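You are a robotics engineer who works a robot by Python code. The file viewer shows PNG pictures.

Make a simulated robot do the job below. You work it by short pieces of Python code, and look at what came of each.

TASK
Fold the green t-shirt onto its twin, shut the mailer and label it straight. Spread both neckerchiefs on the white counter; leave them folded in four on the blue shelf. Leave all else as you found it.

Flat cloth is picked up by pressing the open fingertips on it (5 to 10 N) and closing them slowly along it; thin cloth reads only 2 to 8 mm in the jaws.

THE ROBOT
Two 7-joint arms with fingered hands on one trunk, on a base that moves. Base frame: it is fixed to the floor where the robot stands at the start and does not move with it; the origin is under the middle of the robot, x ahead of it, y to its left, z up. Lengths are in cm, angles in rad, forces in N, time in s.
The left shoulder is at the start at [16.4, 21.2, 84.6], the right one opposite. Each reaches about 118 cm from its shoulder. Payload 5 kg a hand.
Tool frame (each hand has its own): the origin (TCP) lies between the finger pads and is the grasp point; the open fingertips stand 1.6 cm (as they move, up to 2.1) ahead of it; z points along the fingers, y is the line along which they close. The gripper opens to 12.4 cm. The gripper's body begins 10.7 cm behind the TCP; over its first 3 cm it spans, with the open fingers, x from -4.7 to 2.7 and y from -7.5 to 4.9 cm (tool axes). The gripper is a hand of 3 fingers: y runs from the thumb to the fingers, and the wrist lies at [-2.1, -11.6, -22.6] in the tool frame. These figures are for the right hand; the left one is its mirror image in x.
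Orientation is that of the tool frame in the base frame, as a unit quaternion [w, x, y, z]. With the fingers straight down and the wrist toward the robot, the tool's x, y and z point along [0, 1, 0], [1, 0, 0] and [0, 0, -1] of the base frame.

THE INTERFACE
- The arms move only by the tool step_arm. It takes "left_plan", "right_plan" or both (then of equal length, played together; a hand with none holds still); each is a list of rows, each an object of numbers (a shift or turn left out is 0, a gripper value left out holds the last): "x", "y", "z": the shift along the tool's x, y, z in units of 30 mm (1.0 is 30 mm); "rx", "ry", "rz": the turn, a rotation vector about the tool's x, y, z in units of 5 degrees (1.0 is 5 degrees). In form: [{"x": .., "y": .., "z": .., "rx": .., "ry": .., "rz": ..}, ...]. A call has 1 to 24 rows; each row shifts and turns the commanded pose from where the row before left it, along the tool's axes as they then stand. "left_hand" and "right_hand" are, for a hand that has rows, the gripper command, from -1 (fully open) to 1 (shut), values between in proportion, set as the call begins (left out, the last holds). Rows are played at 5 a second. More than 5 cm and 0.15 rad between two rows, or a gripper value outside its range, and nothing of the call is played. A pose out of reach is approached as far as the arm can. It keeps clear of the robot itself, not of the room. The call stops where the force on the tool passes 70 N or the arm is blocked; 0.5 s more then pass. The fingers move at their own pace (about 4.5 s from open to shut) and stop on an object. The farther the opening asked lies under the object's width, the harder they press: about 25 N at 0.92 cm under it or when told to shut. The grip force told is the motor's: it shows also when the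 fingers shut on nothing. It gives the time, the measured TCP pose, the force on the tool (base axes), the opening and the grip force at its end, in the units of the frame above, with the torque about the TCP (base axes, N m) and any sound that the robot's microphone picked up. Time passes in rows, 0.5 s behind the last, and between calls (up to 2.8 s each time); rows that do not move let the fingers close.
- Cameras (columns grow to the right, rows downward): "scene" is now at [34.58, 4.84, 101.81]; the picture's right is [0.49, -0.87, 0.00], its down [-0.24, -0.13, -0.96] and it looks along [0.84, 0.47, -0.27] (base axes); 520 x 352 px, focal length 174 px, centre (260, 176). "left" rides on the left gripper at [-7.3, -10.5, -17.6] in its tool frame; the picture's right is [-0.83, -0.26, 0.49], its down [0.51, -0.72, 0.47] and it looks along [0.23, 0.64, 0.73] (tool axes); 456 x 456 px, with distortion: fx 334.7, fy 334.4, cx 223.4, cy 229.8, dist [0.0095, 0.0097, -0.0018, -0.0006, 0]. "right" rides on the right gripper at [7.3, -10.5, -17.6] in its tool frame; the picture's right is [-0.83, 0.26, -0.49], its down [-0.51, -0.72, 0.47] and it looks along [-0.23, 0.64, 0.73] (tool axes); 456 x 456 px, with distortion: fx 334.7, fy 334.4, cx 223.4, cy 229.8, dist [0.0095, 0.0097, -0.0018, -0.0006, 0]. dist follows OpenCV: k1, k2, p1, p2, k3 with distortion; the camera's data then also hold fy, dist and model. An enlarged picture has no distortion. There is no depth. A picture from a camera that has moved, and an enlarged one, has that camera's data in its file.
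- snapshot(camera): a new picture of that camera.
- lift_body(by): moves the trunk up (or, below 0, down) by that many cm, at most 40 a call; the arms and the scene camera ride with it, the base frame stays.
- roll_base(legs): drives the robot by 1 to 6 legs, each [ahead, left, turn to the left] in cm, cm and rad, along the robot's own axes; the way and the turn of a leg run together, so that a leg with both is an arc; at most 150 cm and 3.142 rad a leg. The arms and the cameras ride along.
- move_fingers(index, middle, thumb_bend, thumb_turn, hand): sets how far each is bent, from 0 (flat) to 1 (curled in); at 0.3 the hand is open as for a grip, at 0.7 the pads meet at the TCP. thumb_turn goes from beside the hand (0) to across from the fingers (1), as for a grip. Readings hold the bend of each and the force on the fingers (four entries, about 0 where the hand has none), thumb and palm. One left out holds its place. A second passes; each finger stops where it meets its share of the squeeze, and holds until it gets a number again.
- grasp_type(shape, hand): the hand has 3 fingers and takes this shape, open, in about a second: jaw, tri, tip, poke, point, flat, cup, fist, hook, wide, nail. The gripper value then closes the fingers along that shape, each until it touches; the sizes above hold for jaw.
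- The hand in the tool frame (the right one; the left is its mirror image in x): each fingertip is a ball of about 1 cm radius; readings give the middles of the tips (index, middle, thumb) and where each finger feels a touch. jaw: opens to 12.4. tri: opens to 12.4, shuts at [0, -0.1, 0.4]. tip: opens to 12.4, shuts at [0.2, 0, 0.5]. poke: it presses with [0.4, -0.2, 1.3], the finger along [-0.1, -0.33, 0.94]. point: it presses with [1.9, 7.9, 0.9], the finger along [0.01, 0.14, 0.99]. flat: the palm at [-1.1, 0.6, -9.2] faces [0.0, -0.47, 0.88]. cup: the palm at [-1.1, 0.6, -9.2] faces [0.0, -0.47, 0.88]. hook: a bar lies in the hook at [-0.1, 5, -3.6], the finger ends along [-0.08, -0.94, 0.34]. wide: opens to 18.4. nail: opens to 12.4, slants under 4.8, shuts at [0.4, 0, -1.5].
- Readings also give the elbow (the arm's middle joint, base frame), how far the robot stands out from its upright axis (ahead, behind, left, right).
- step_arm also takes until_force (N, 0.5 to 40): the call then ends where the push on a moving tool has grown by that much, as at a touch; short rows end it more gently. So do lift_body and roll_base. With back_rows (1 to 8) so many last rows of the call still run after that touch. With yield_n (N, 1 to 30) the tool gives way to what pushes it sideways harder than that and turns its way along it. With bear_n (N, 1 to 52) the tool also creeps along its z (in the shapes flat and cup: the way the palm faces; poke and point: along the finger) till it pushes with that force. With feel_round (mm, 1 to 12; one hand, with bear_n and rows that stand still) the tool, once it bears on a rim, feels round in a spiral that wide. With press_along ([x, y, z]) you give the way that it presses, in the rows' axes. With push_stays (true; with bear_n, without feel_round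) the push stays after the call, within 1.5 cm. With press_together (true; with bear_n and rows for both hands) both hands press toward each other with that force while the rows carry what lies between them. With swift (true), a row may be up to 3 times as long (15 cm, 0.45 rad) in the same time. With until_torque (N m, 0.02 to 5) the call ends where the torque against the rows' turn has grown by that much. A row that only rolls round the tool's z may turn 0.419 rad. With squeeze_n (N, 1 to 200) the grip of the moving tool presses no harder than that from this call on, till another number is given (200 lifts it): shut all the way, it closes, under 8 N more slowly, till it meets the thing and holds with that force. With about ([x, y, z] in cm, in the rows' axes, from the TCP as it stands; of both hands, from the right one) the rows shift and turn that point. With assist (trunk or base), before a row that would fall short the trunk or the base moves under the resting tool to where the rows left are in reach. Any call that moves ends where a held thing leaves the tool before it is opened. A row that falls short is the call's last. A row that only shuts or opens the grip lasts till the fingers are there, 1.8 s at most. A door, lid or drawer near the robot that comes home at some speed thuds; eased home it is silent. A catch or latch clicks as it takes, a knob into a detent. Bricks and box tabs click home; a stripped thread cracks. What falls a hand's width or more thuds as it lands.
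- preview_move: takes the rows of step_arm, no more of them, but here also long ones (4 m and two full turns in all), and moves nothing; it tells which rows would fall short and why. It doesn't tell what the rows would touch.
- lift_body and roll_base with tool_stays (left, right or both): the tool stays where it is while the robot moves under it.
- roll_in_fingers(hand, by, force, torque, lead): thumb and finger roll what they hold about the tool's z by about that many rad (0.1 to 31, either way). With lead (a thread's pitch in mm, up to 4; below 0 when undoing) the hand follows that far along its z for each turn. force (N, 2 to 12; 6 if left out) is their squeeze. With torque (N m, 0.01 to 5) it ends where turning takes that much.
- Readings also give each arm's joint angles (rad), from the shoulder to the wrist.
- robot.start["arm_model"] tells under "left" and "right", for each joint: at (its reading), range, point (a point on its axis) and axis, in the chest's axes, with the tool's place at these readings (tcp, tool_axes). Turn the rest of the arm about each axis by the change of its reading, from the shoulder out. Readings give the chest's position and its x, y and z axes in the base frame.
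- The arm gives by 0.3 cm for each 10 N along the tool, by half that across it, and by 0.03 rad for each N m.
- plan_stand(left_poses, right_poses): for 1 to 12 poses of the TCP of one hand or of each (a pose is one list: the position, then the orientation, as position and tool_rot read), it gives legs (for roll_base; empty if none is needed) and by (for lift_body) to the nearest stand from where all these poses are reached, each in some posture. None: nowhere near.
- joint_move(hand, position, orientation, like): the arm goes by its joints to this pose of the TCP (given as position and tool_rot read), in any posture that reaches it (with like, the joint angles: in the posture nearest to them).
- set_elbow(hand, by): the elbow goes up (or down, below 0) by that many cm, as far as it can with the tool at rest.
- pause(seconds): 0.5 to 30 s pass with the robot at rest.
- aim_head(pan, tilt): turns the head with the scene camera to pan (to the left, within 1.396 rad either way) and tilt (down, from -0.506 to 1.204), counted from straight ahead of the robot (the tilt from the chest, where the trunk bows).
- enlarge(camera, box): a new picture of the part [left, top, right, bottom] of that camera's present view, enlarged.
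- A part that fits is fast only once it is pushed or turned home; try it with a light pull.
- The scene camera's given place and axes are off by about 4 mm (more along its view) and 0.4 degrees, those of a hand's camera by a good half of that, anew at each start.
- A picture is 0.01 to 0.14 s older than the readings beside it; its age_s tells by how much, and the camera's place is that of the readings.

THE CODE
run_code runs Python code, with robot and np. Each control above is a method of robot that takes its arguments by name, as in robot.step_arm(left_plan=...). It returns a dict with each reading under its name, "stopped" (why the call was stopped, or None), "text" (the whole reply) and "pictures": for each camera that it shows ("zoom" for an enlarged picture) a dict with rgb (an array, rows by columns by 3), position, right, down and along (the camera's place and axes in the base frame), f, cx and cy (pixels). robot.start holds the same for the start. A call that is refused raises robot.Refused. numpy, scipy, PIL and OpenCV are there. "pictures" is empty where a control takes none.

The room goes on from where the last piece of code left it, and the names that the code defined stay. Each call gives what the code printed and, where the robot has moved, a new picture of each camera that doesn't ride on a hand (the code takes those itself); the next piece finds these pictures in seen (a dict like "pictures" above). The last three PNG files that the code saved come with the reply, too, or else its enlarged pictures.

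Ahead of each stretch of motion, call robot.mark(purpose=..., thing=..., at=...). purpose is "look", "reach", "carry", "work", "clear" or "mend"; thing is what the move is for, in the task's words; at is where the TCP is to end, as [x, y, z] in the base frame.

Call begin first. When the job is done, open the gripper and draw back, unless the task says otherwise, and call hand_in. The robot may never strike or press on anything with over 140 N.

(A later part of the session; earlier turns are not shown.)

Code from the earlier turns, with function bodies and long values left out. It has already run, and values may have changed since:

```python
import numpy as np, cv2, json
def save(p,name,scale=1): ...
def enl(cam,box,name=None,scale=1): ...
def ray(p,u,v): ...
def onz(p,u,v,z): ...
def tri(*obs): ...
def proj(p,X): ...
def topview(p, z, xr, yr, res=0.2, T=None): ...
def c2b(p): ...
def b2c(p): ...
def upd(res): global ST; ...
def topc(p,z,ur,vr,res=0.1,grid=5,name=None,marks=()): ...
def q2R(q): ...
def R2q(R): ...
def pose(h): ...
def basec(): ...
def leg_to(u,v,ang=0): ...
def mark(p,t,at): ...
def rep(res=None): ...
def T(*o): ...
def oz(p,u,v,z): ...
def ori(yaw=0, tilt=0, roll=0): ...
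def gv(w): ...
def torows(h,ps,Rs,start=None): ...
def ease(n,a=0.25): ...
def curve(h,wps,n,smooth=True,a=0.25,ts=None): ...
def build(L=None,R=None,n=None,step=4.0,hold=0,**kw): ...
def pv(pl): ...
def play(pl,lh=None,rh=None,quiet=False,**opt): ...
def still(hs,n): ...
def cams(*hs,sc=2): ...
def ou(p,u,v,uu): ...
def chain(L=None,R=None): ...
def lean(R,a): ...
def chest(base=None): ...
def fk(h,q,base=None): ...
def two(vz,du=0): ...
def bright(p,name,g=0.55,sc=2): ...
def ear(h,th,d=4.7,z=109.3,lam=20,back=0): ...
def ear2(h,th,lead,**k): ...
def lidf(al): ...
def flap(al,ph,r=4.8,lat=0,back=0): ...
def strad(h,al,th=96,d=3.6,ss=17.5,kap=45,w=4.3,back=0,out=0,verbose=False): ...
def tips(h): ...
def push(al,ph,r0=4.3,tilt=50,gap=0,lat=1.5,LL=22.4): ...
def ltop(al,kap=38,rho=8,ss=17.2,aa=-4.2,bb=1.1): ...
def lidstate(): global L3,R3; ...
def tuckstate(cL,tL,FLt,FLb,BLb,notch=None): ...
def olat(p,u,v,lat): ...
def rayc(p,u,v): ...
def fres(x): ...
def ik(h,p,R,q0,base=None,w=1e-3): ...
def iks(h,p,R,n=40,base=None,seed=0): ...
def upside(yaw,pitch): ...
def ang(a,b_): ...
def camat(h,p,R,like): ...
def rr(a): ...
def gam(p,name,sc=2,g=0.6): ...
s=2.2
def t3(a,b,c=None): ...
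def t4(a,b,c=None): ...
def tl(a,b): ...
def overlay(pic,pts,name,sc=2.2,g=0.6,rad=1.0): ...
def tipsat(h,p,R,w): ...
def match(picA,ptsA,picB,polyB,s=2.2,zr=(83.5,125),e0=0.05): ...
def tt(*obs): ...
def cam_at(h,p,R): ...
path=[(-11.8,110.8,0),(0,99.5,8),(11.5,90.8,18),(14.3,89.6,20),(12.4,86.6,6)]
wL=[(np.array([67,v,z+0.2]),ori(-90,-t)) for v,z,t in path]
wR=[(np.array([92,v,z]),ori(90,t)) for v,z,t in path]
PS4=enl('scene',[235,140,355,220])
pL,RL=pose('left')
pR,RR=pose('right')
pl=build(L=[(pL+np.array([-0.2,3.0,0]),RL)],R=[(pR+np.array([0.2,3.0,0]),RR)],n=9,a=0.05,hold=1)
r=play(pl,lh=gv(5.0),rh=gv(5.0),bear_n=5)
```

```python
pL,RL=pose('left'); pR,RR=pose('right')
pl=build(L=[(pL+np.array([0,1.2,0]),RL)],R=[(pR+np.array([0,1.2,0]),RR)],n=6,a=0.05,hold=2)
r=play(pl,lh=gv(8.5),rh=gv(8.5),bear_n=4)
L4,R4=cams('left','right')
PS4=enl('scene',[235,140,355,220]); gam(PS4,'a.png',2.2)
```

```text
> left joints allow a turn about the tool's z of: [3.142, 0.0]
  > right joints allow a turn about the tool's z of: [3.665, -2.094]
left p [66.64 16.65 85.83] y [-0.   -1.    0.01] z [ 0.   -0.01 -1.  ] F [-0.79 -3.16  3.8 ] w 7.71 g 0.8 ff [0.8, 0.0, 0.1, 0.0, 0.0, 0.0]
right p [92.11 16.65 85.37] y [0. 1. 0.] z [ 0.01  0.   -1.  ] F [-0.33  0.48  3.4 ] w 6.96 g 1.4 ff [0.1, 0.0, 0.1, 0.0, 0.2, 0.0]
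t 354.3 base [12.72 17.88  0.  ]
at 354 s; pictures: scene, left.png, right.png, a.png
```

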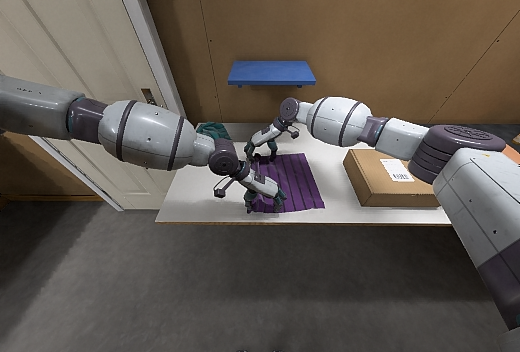

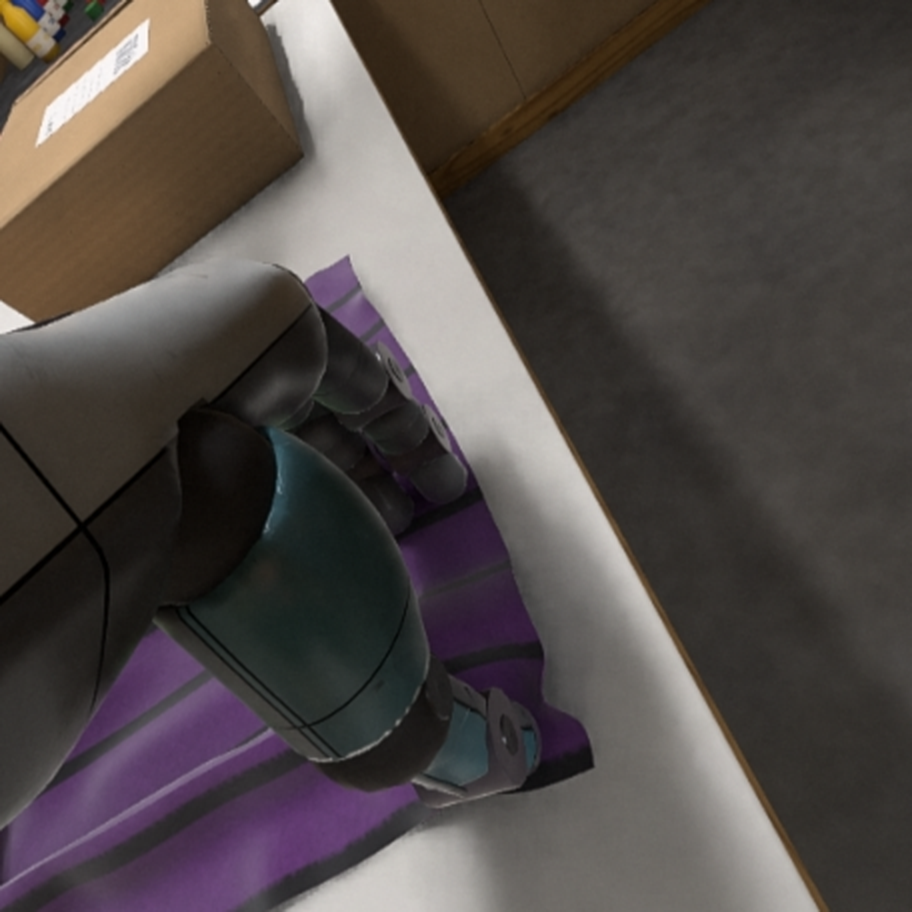

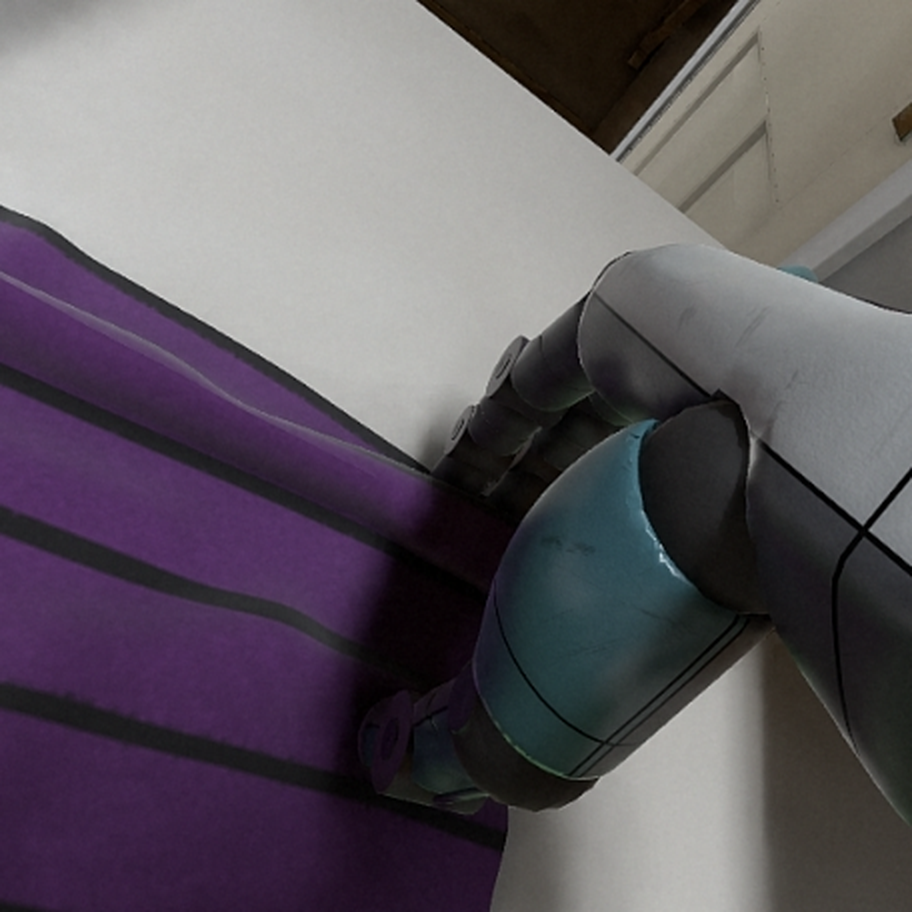

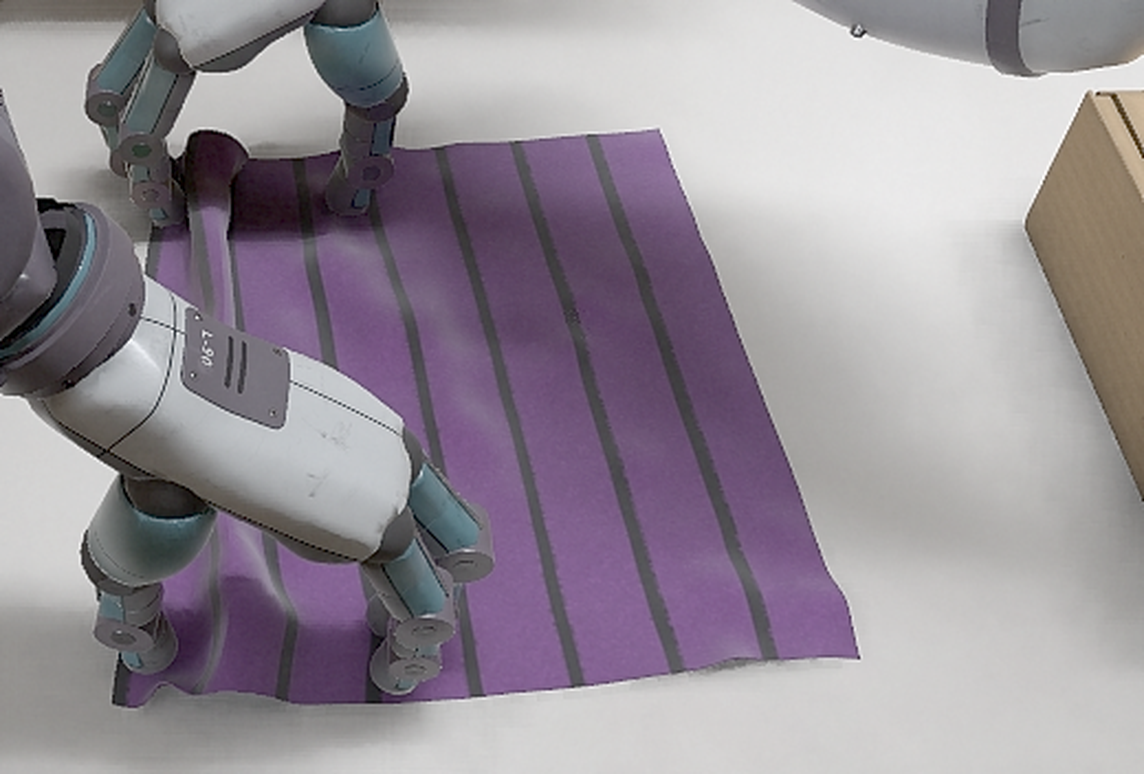

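```python
pL,RL=pose('left'); pR,RR=pose('right')
R2=ori(90,1.5)
r=play(build(L=[(pL,RL)],R=[(pR,R2)],n=2,hold=2),bear_n=9)
pL,RL=pose('left'); pR,RR=pose('right')
pl=build(L=[(pL+np.array([0,-0.8,0]),RL)],R=[(pR+np.array([0,-1.9,0]),RR)],n=8,a=0.05,hold=1)
r=play(pl,lh=gv(9.8),rh=gv(11.6),bear_n=8)
PS4=enl('scene',[235,140,355,220]); gam(PS4,'a.png',2.2)
```

```text
> left joints allow a turn about the tool's z of: [3.142, 0.0]
  > right joints allow a turn about the tool's z of: [3.665, -2.094]
left p [66.61 16.61 85.78] y [-0.   -1.    0.01] z [ 0.01 -0.01 -1.  ] F [-0.58 -3.91  9.7 ] w 7.67 g 0.8 ff [0.0, 0.0, 0.0, 0.0, 0.5, 0.0]
right p [92.05 16.6  85.39] y [0.   1.   0.01] z [-0.    0.01 -1.  ] F [-0.34  0.93  8.8 ] w 6.8 g 0.7 ff [0.0, 0.0, 0.0, 0.1, 5.6, 0.1]
t 355.3 base [12.72 17.88  0.  ]
  > left joints allow a turn about the tool's z of: [3.142, 0.0]
  > right joints allow a turn about the tool's z of: [3.665, -2.094]
left p [66.73 15.81 85.73] y [-0.   -1.    0.01] z [ 0.   -0.01 -1.  ] F [-1.38 -2.78  7.2 ] w 9.58 g 2.0 ff [0.0, 0.2, 0.1, 0.1, 1.5, 0.0]
right p [92.1  14.77 85.29] y [0.   1.   0.01] z [-0.    0.01 -1.  ] F [-0.51  1.77  7.6 ] w 11.71 g 0.1 ff [0.1, 0.0, 0.0, 0.0, 0.2, 0.1]
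t 357.6 base [12.72 17.88  0.  ]
at 358 s; pictures: scene, a.png
```

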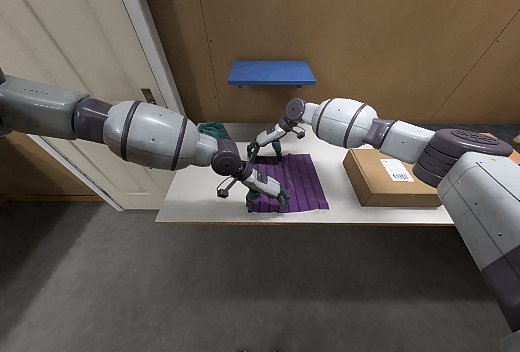

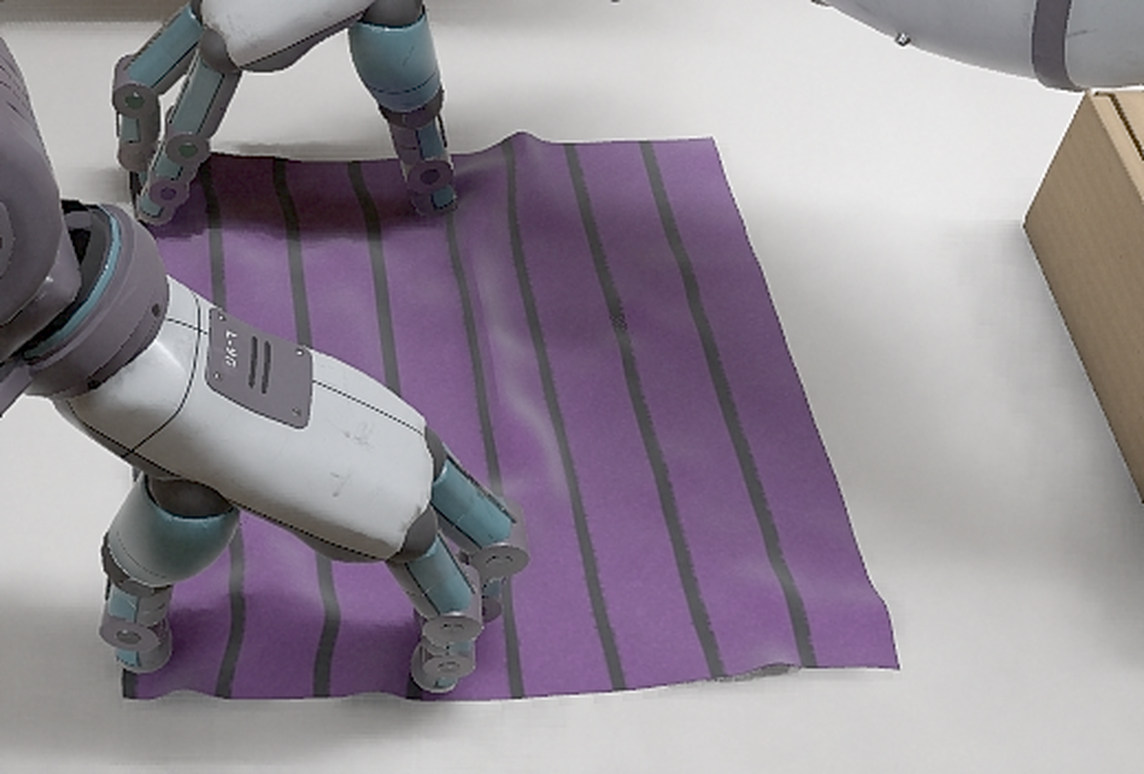

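```python
pL,RL=pose('left'); pR,RR=pose('right')
wL=[(pL+np.array([0,0,3]),RL),(np.array([74,28,95]),ori(-65,0)),(np.array([90.5,43,97]),ori(-30,0))]
wR=[(pR+np.array([0,0,3]),RR),(np.array([92.3,17,93]),ori(65,0)),(np.array([93.5,21,96]),ori(30,0))]
pl=build(L=wL,R=wR,step=3.6,ts=[0.14,0.55,1]); r=pv(pl)
if 'every row is in reach' in r['text']:
    mark('reach','teal neckerchief',[95,33,96])
    r=play({h:v[:5] for h,v in pl.items()},quiet=True)
    r=play({h:v[5:] for h,v in pl.items()},lh=gv(4.2),rh=gv(4.2),quiet=True)
    PSp=enl('scene',[235,140,355,220]); topc(PSp,84.3,(60,102),(-14,28),res=0.05,grid=5,name='c.png')
    r=upd(robot.roll_base(legs=[leg_to(14.2,30)])); rep(r)
L4,R4=cams('left','right')
```

```text
preview 18 rows: every row is in reach
left fingertips at the last pose, as now bent (base frame): [[69.7, 75.6, 96.2], [70.1, 77.8, 96.2], [58.6, 77.4, 96.4]]
right fingertips at the last pose, as now bent (base frame): [[79.6, 64.0, 95.0], [81.5, 62.6, 95.0], [72.4, 52.3, 95.2]]
left p [91.84 55.05 96.83] y [ 0.87 -0.5  -0.01] z [-0.    0.01 -1.  ] F [-0.46 -1.    0.2 ] w 4.25 g 0.1 ff [0.1, 0.1, 0.0, 0.0, 0.0, 0.0]
right p [95.02 32.81 95.49] y [0.86 0.5  0.  ] z [-0.01  0.01 -1.  ] F [ 0.27 -1.33 -0.8 ] w 4.22 g 0.0 ff [0.0, 0.0, 0.0, 0.0, 0.0, 0.0]
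t 365.3 base [14.11 29.79  0.  ]
at 365 s; pictures: scene, c.png, left.png, right.png
```

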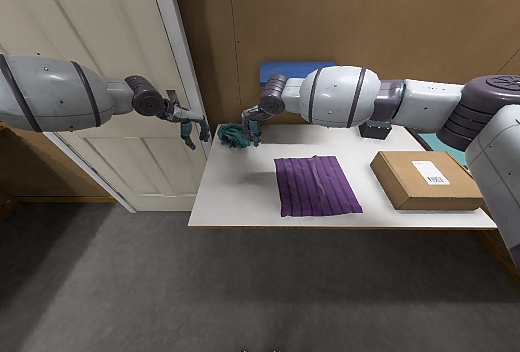

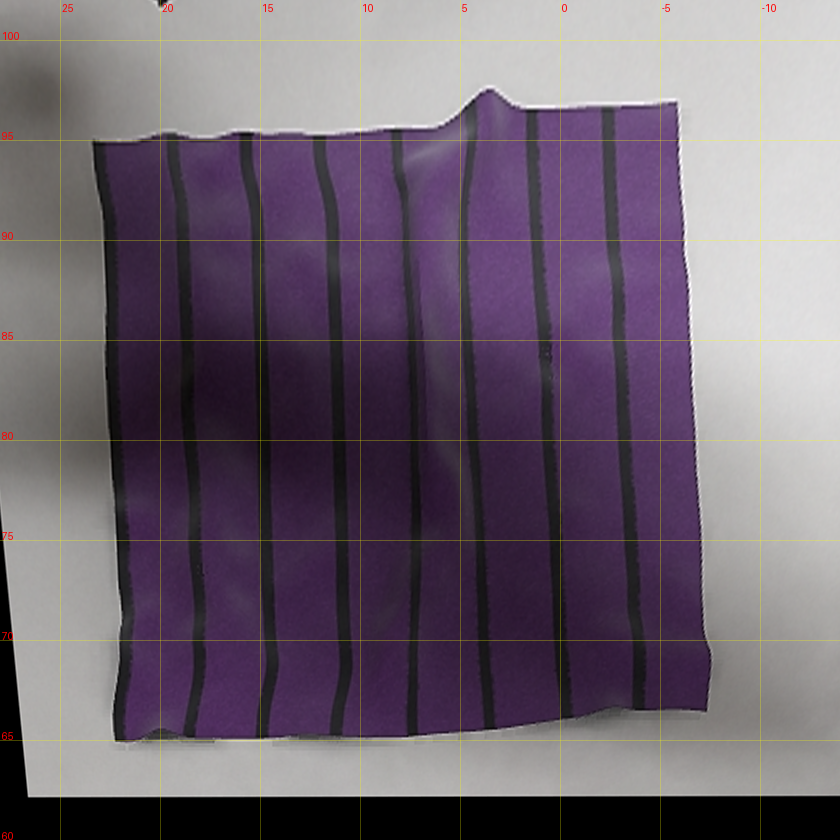

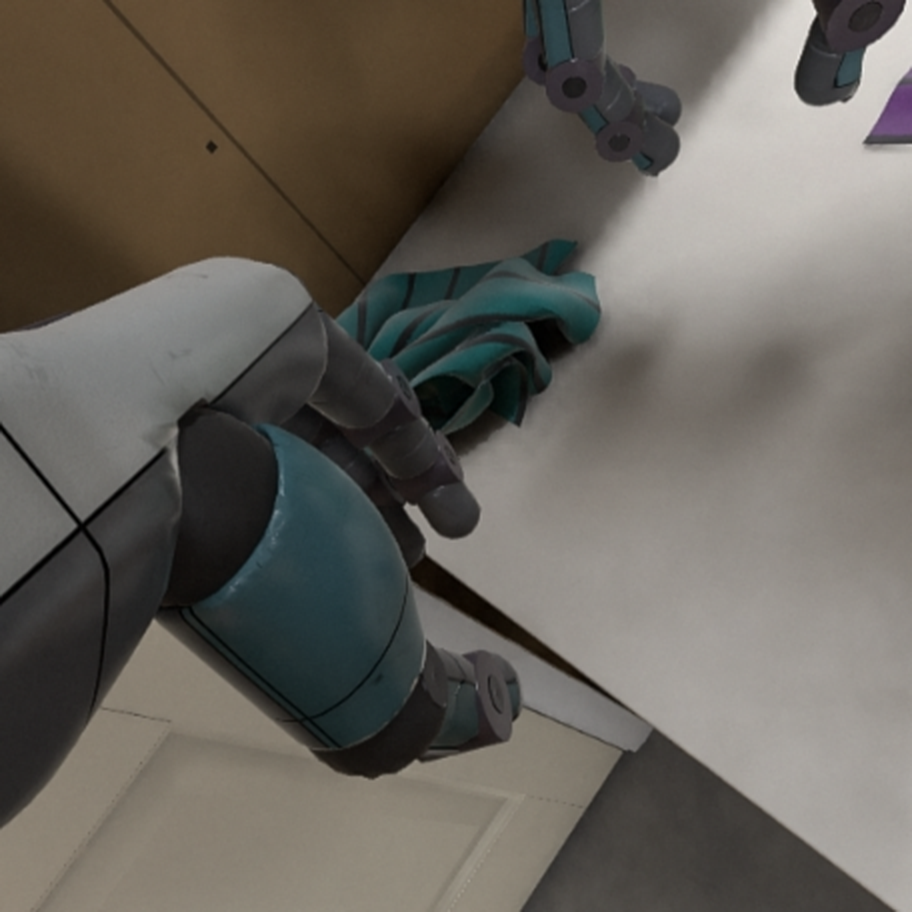

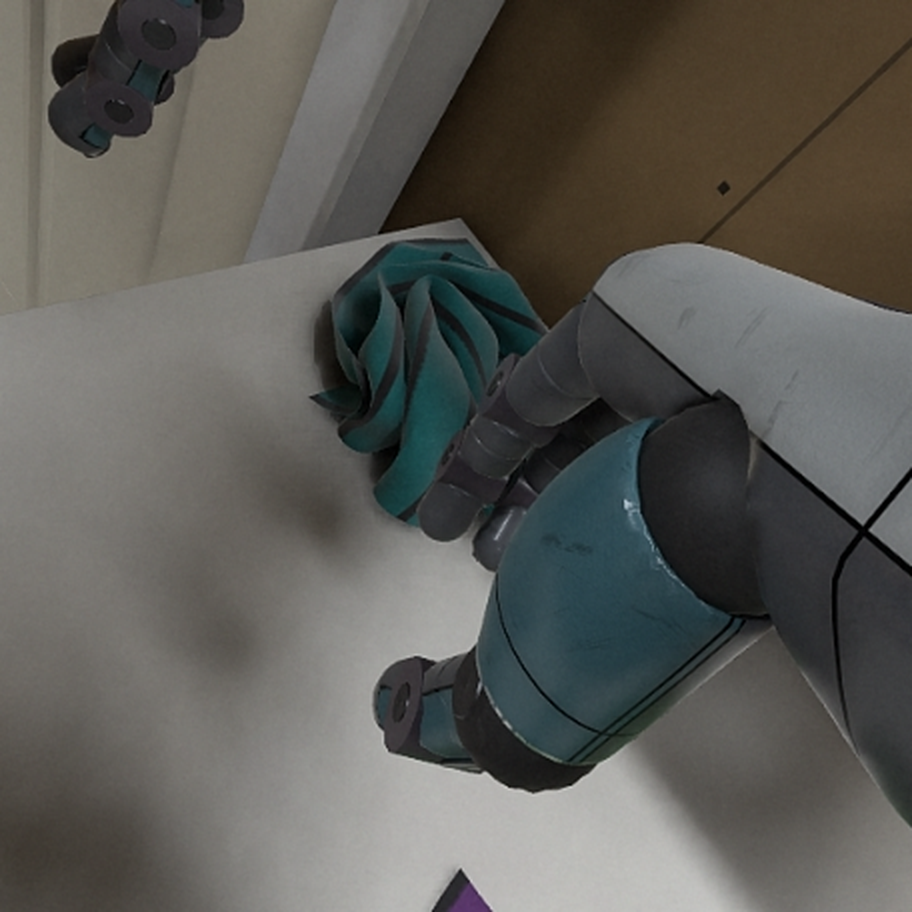

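```python
TL2=enl('left',[195,105,315,225]); gam(TL2,'a.png',2.2,0.55)
TR2=enl('right',[140,110,300,270]); gam(TR2,'b.png',2.2,0.55)
TS2=enl('scene',[208,116,266,156]); gam(TS2,'c.png',2.2,0.55)
print('frame',oz(R4,245/2,262/2,84.2),oz(R4,385/2,232/2,84.2),oz(R4,460/2,219/2,84.2))
```

```text
frame [105.13  54.96  84.2 ] [116.72  55.05  84.2 ] [124.78  54.83  84.2 ]
at 365 s; pictures: a.png, b.png, c.png
```

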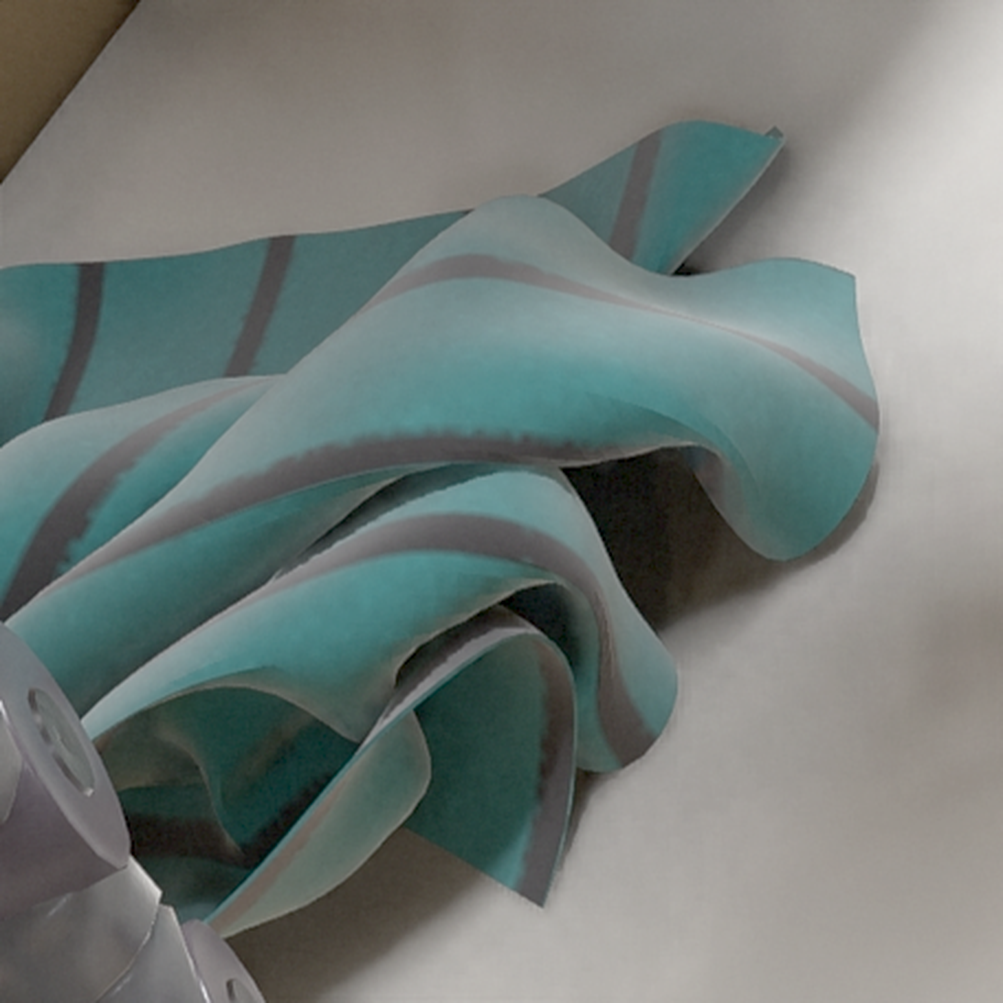

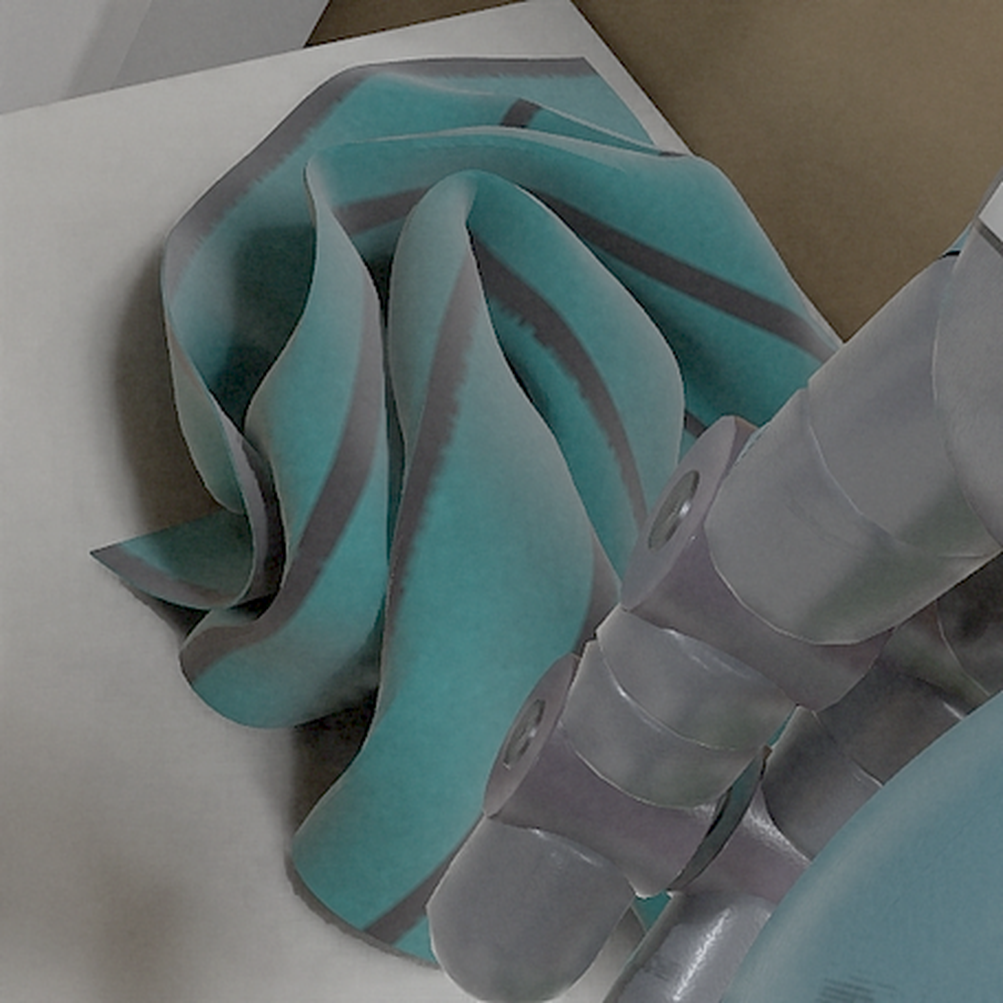

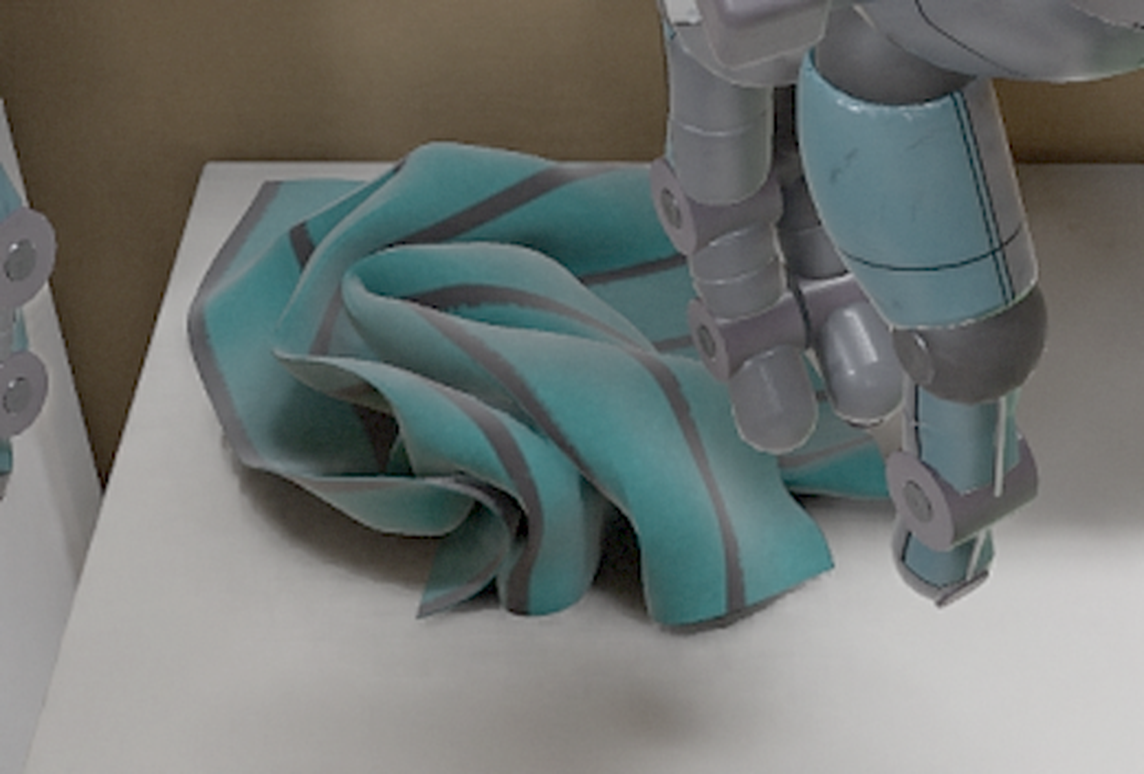

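```python
print('C',tt((TS2,834,566),(TL2,855,276)))
print('s7 edge',tt((TS2,737,610),(TL2,880,420),(TR2,375,935)))
print('B',tt((TS2,417,618),(TL2,543,907),(TR2,90,553)))
print('s7'); match(TL2,[(820,370),(750,335),(680,312),(600,290),(520,270),(460,266)],TS2,[(737,610),(728,540),(705,480),(690,420),(665,372),(645,350)],zr=(83.5,93))
print('CD'); match(TL2,[(800,260),(750,265),(690,275),(620,252),(560,205),(520,196)],TS2,[(834,566),(820,525),(790,490),(778,455),(775,400),(720,365)],zr=(83.5,93))
print('D',oz(TL2,785/s,135/s,84.4),'D edge',oz(TL2,675/s,272/s,84.6))
RCt=ori(38,0); pC=np.array([105.0,36.0,85.6]); tp=tipsat('right',pC,RCt,3.6); print(tp,cam_at('right',pC,RCt))
overlay(TL2,tp,'a.png'); overlay(TS2,tp,'c.png')
```

```text
C (array([105.3,  34.7,  84.4]), [0.4, 0.4])
s7 edge (array([102.9,  37.1,  84.9]), [0.36, 0.4, 0.12])
B (array([103.1,  45.5,  84.4]), [0.32, 0.37, 0.16])
s7
(820, 370) [103.3  37.3  86.6] 0.0 [726. 534.]
(750, 335) [103.8  37.7  87.6] 0.0 [708. 488.]
(680, 312) [104.6  38.   88.2] 0.01 [698. 452.]
(600, 290) [105.5  38.3  88.7] 0.01 [685. 411.]
(520, 270) [106.   38.9  89.7] 0.0 [660. 367.]
(460, 266) [106.6  39.3  89.9] 0.12 [645. 350.]
CD
(800, 260) [105.   35.6  86.3] 0.0 [798. 499.]
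(750, 265) [105.7  35.9  86.4] 0.0 [787. 481.]
(690, 275) [106.9  36.1  86.1] 0.01 [781. 463.]
(620, 252) [107.9  36.3  86.5] 0.01 [776. 426.]
(560, 205) [106.9  37.4  89. ] 0.0 [726. 369.]
(520, 196) [107.4  37.5  89. ] 0.2 [720. 365.]
D [108.72  32.19  84.4 ] D edge [108.69  35.17  84.6 ]
[[106.68  38.39  85.1 ]
 [108.16  36.5   85.1 ]
 [102.71  34.21  85.2 ]] (array([ 92.23,  35.29, 103.2 ]), array([ 97.15,  27.2 , 108.2 ]))
at 365 s; pictures: a.png, c.png
```

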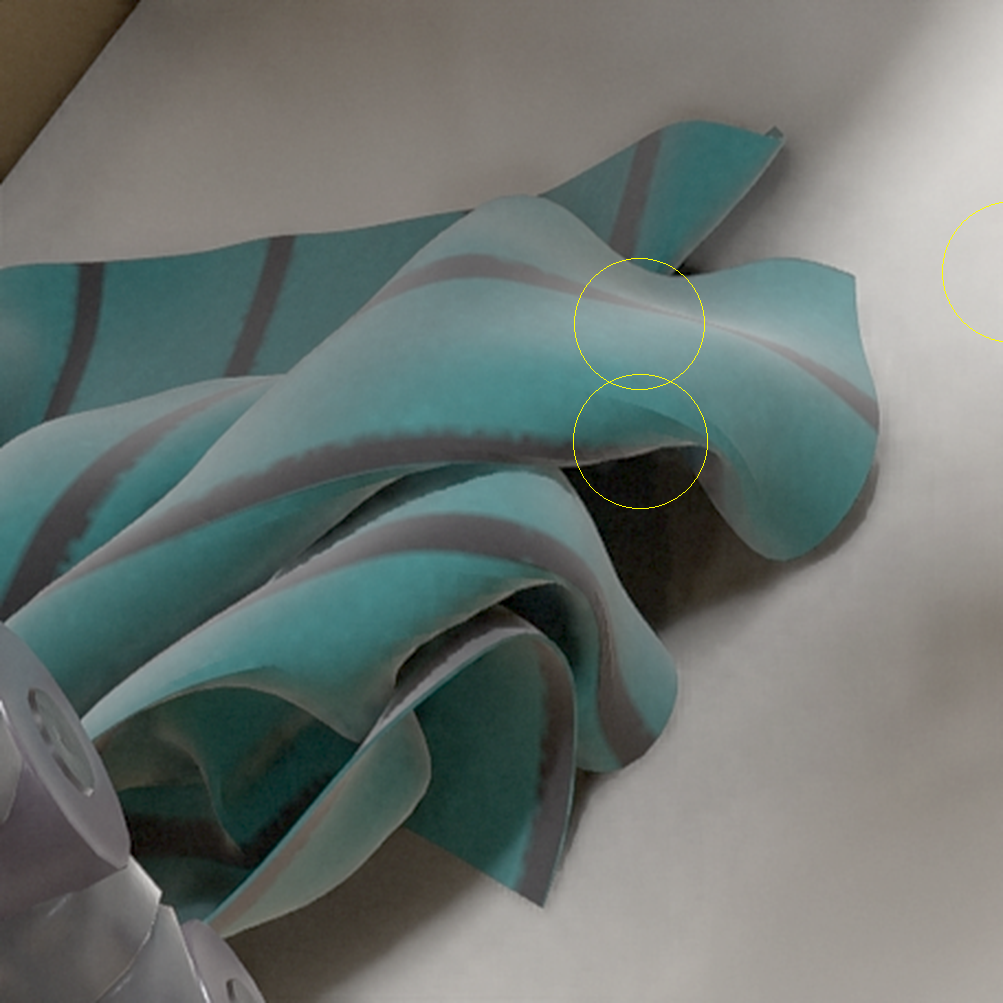

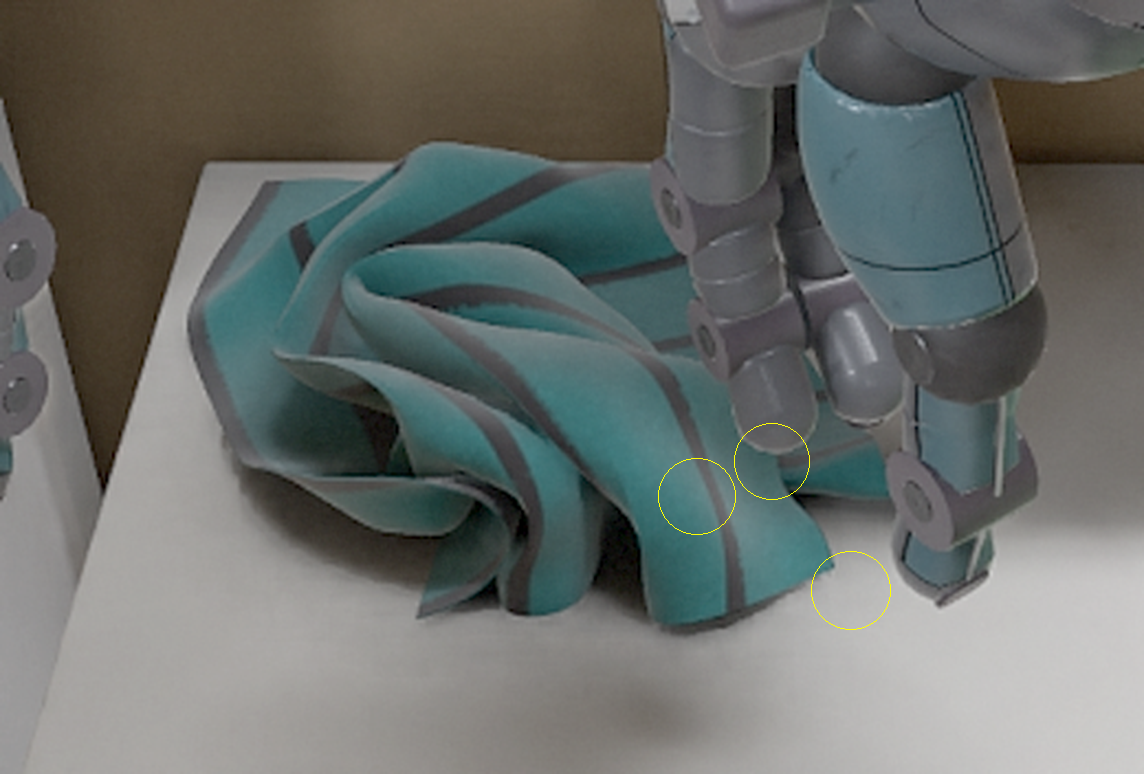

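```python
RCt=ori(36,7); pC=np.array([104.4,35.7,85.9])
pl=build(R=[(np.array([101.5,34.8,94]),ori(34,5)),(pC+np.array([0,0,5.8]),RCt)],step=2.2); r=pv(pl)
chain(R=[(pC+np.array([0,0,5.8]),RCt),(pC,RCt)])
if 'every row is in reach' in r['text']:
    mark('reach','teal neckerchief (near-right corner)',pC)
    r=play(pl,rh=gv(2.8),until_force=5)
TR3=enl('right',[90,190,300,400]); tp=tipsat('right',pC,RCt,2.8); overlay(TR3,tp,'a.png',g=0.55); print(tp)
```

```text
preview 7 rows: every row is in reach
right fingertips at the last pose, as now bent (base frame): [[80.7, 79.2, 91.5], [82.8, 78.1, 91.5], [78.4, 73.4, 91.0]]
every row is in reach
right fingertips at the last pose, as now bent (base frame): [[80.7, 79.1, 85.7], [82.8, 78.1, 85.8], [78.4, 73.3, 85.2]]
  > right joints allow a turn about the tool's z of: [2.618, -1.571]
left p [91.86 55.31 96.75] y [ 0.87 -0.5  -0.  ] z [-0.    0.01 -1.  ] F [-0.61 -0.6  -0.2 ] w 4.25 g 0.0 ff [0.0, 0.0, 0.0, 0.1, 0.1, 0.0]
right p [104.45  35.84  91.62] y [0.8  0.59 0.12] z [ 0.1   0.07 -0.99] F [0.08 0.18 0.2 ] w 2.76 g 0.0 ff [0.1, 0.1, 0.0, 0.0, 0.0, 0.1]
t 370.6 base [14.32 30.2   0.  ]
[[105.88  37.82  85.7 ]
 [107.29  35.88  85.7 ]
 [102.43  34.27  85.2 ]]
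at 371 s; pictures: scene, a.png
```

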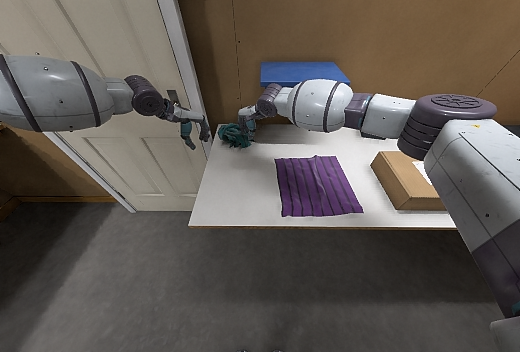

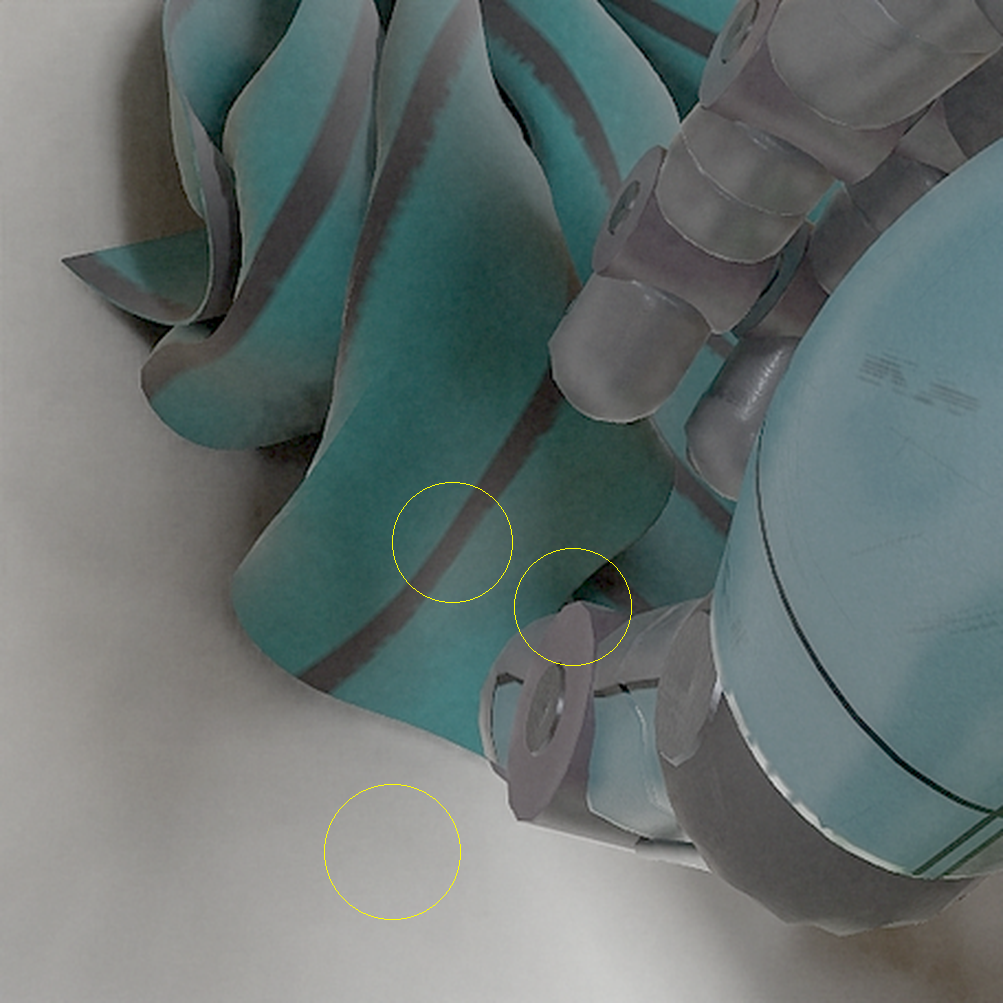

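```python
pC=np.array([104.25,35.25,85.9])
r=play(build(R=[(pC,RCt)],step=1.2),until_force=4)
TR3=enl('right',[90,190,300,400]); gam(TR3,'a.png',2.2,0.55)
TL3=enl('left',[205,95,345,235]); gam(TL3,'b.png',2.2,0.55)
```

```text
> right joints allow a turn about the tool's z of: [2.443, -1.396]
left p [91.84 55.32 96.76] y [ 0.87 -0.5  -0.  ] z [-0.    0.01 -1.  ] F [-0.51 -0.87 -0.2 ] w 4.25 g 0.1 ff [0.0, 0.1, 0.0, 0.1, 0.0, 0.0]
right p [104.11  35.26  85.96] y [0.81 0.58 0.12] z [ 0.1   0.07 -0.99] F [-0.14  0.17  0.  ] w 2.76 g 0.1 ff [0.0, 0.0, 0.0, 0.0, 0.0, 0.0]
t 373.4 base [14.32 30.2   0.  ]
at 373 s; pictures: scene, a.png, b.png
```

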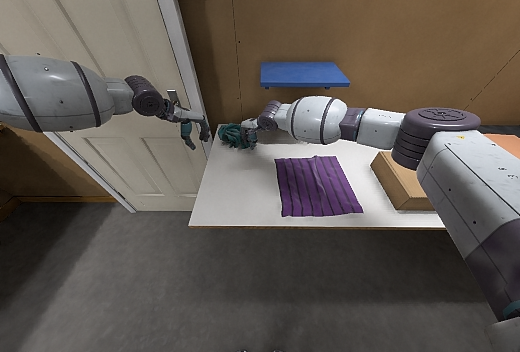

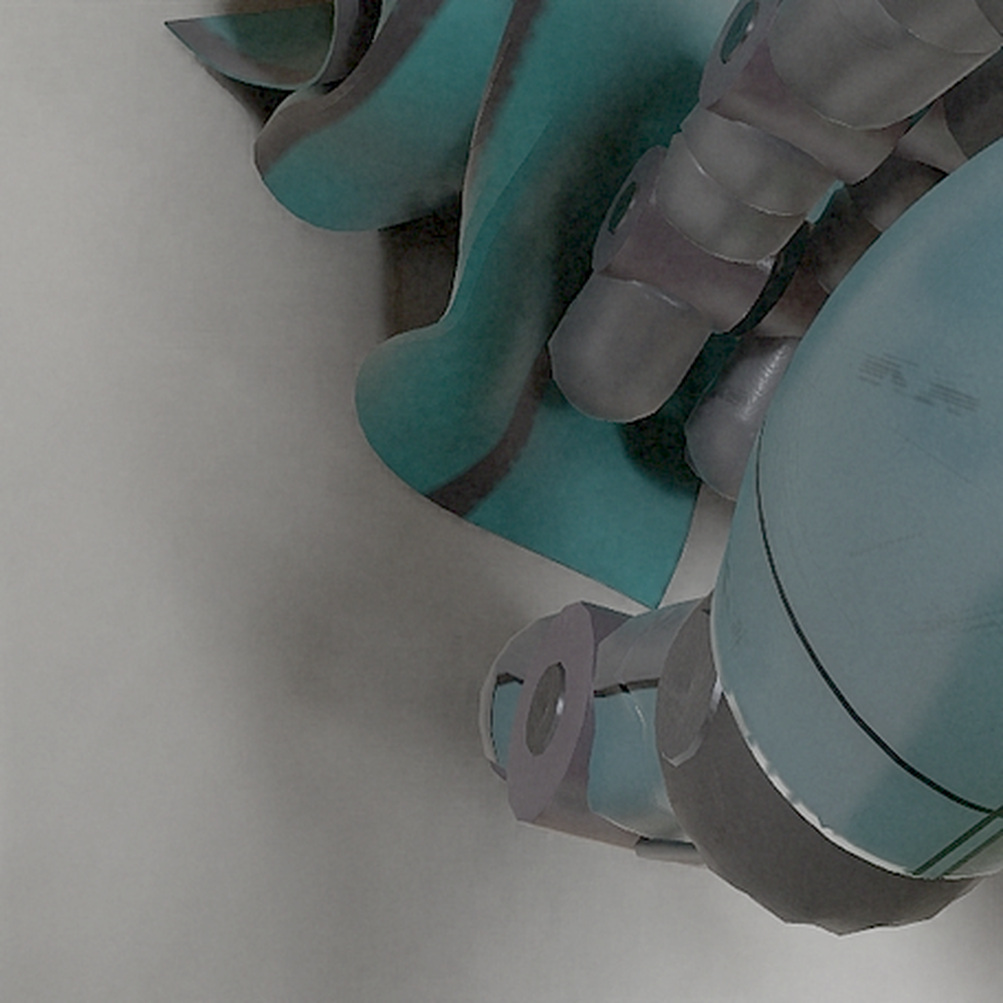

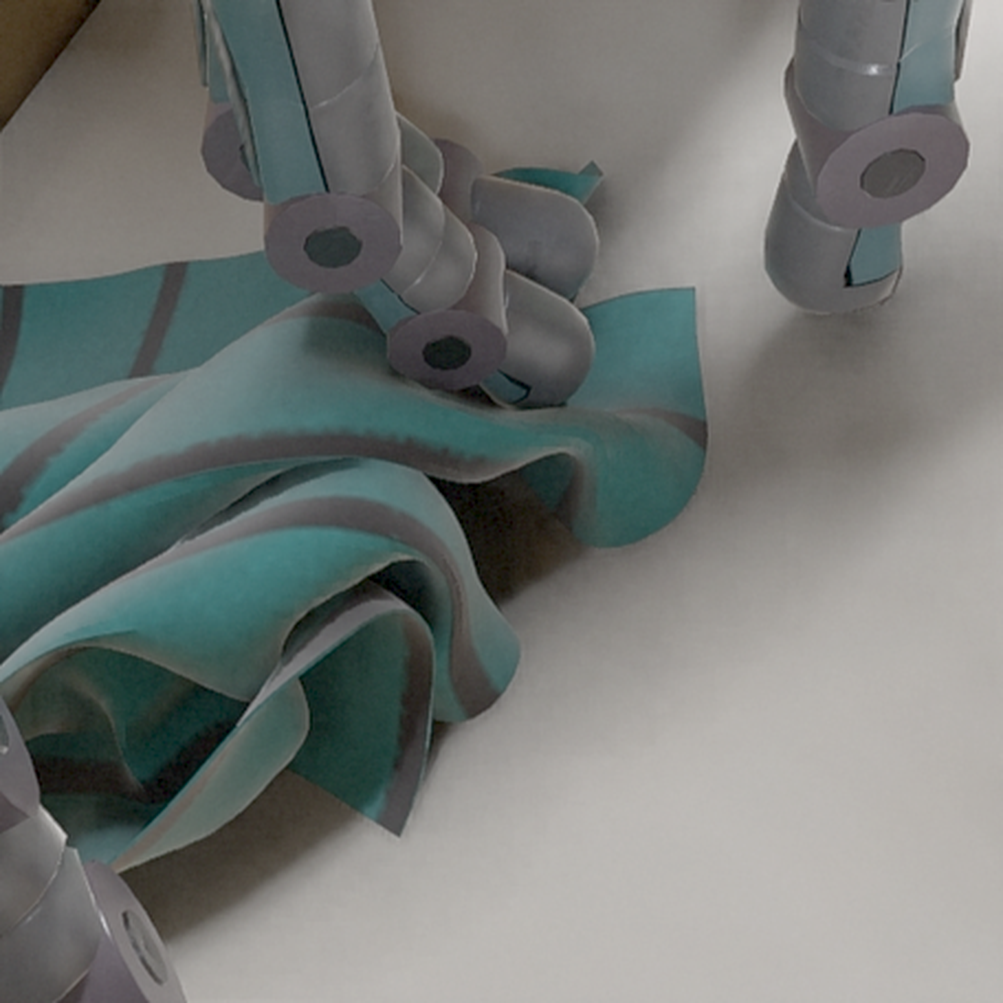

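```python
R1=ori(33,-3)
mark('work','teal neckerchief (draw its corner out)',[94,30.3,85.6])
r=play(build(R=[(np.array([103.3,34.5,86.0]),R1)],n=3,hold=3),bear_n=4,quiet=True)
pR,RR=pose('right')
pl=build(R=[(np.array([94,30.3,pR[2]]),ori(24,-3))],step=1.4); pv(pl)
r=play(pl,bear_n=4)
L4,R4=cams('left','right')
TS3=enl('scene',[205,116,285,170]); gam(TS3,'a.png',2.2,0.55)
```

```text
preview 10 rows: every row is in reach
right fingertips at the last pose, as now bent (base frame): [[73.7, 68.9, 84.7], [75.5, 67.4, 84.6], [71.2, 64.8, 85.0]]
  > right joints allow a turn about the tool's z of: [2.618, -3.142]
left p [91.81 55.31 96.79] y [ 0.87 -0.5  -0.  ] z [-0.  0. -1.] F [-0.47 -0.55 -0.1 ] w 4.25 g 0.1 ff [0.0, 0.0, 0.0, 0.1, 0.0, 0.1]
right p [93.95 30.27 85.51] y [ 0.91  0.4  -0.05] z [-0.05 -0.02 -1.  ] F [0.64 0.92 3.6 ] w 2.67 g 0.0 ff [0.2, 0.0, 0.1, 0.1, 0.1, 0.1]
t 377.4 base [14.32 30.2   0.  ]
at 378 s; pictures: scene, left.png, right.png, a.png
```

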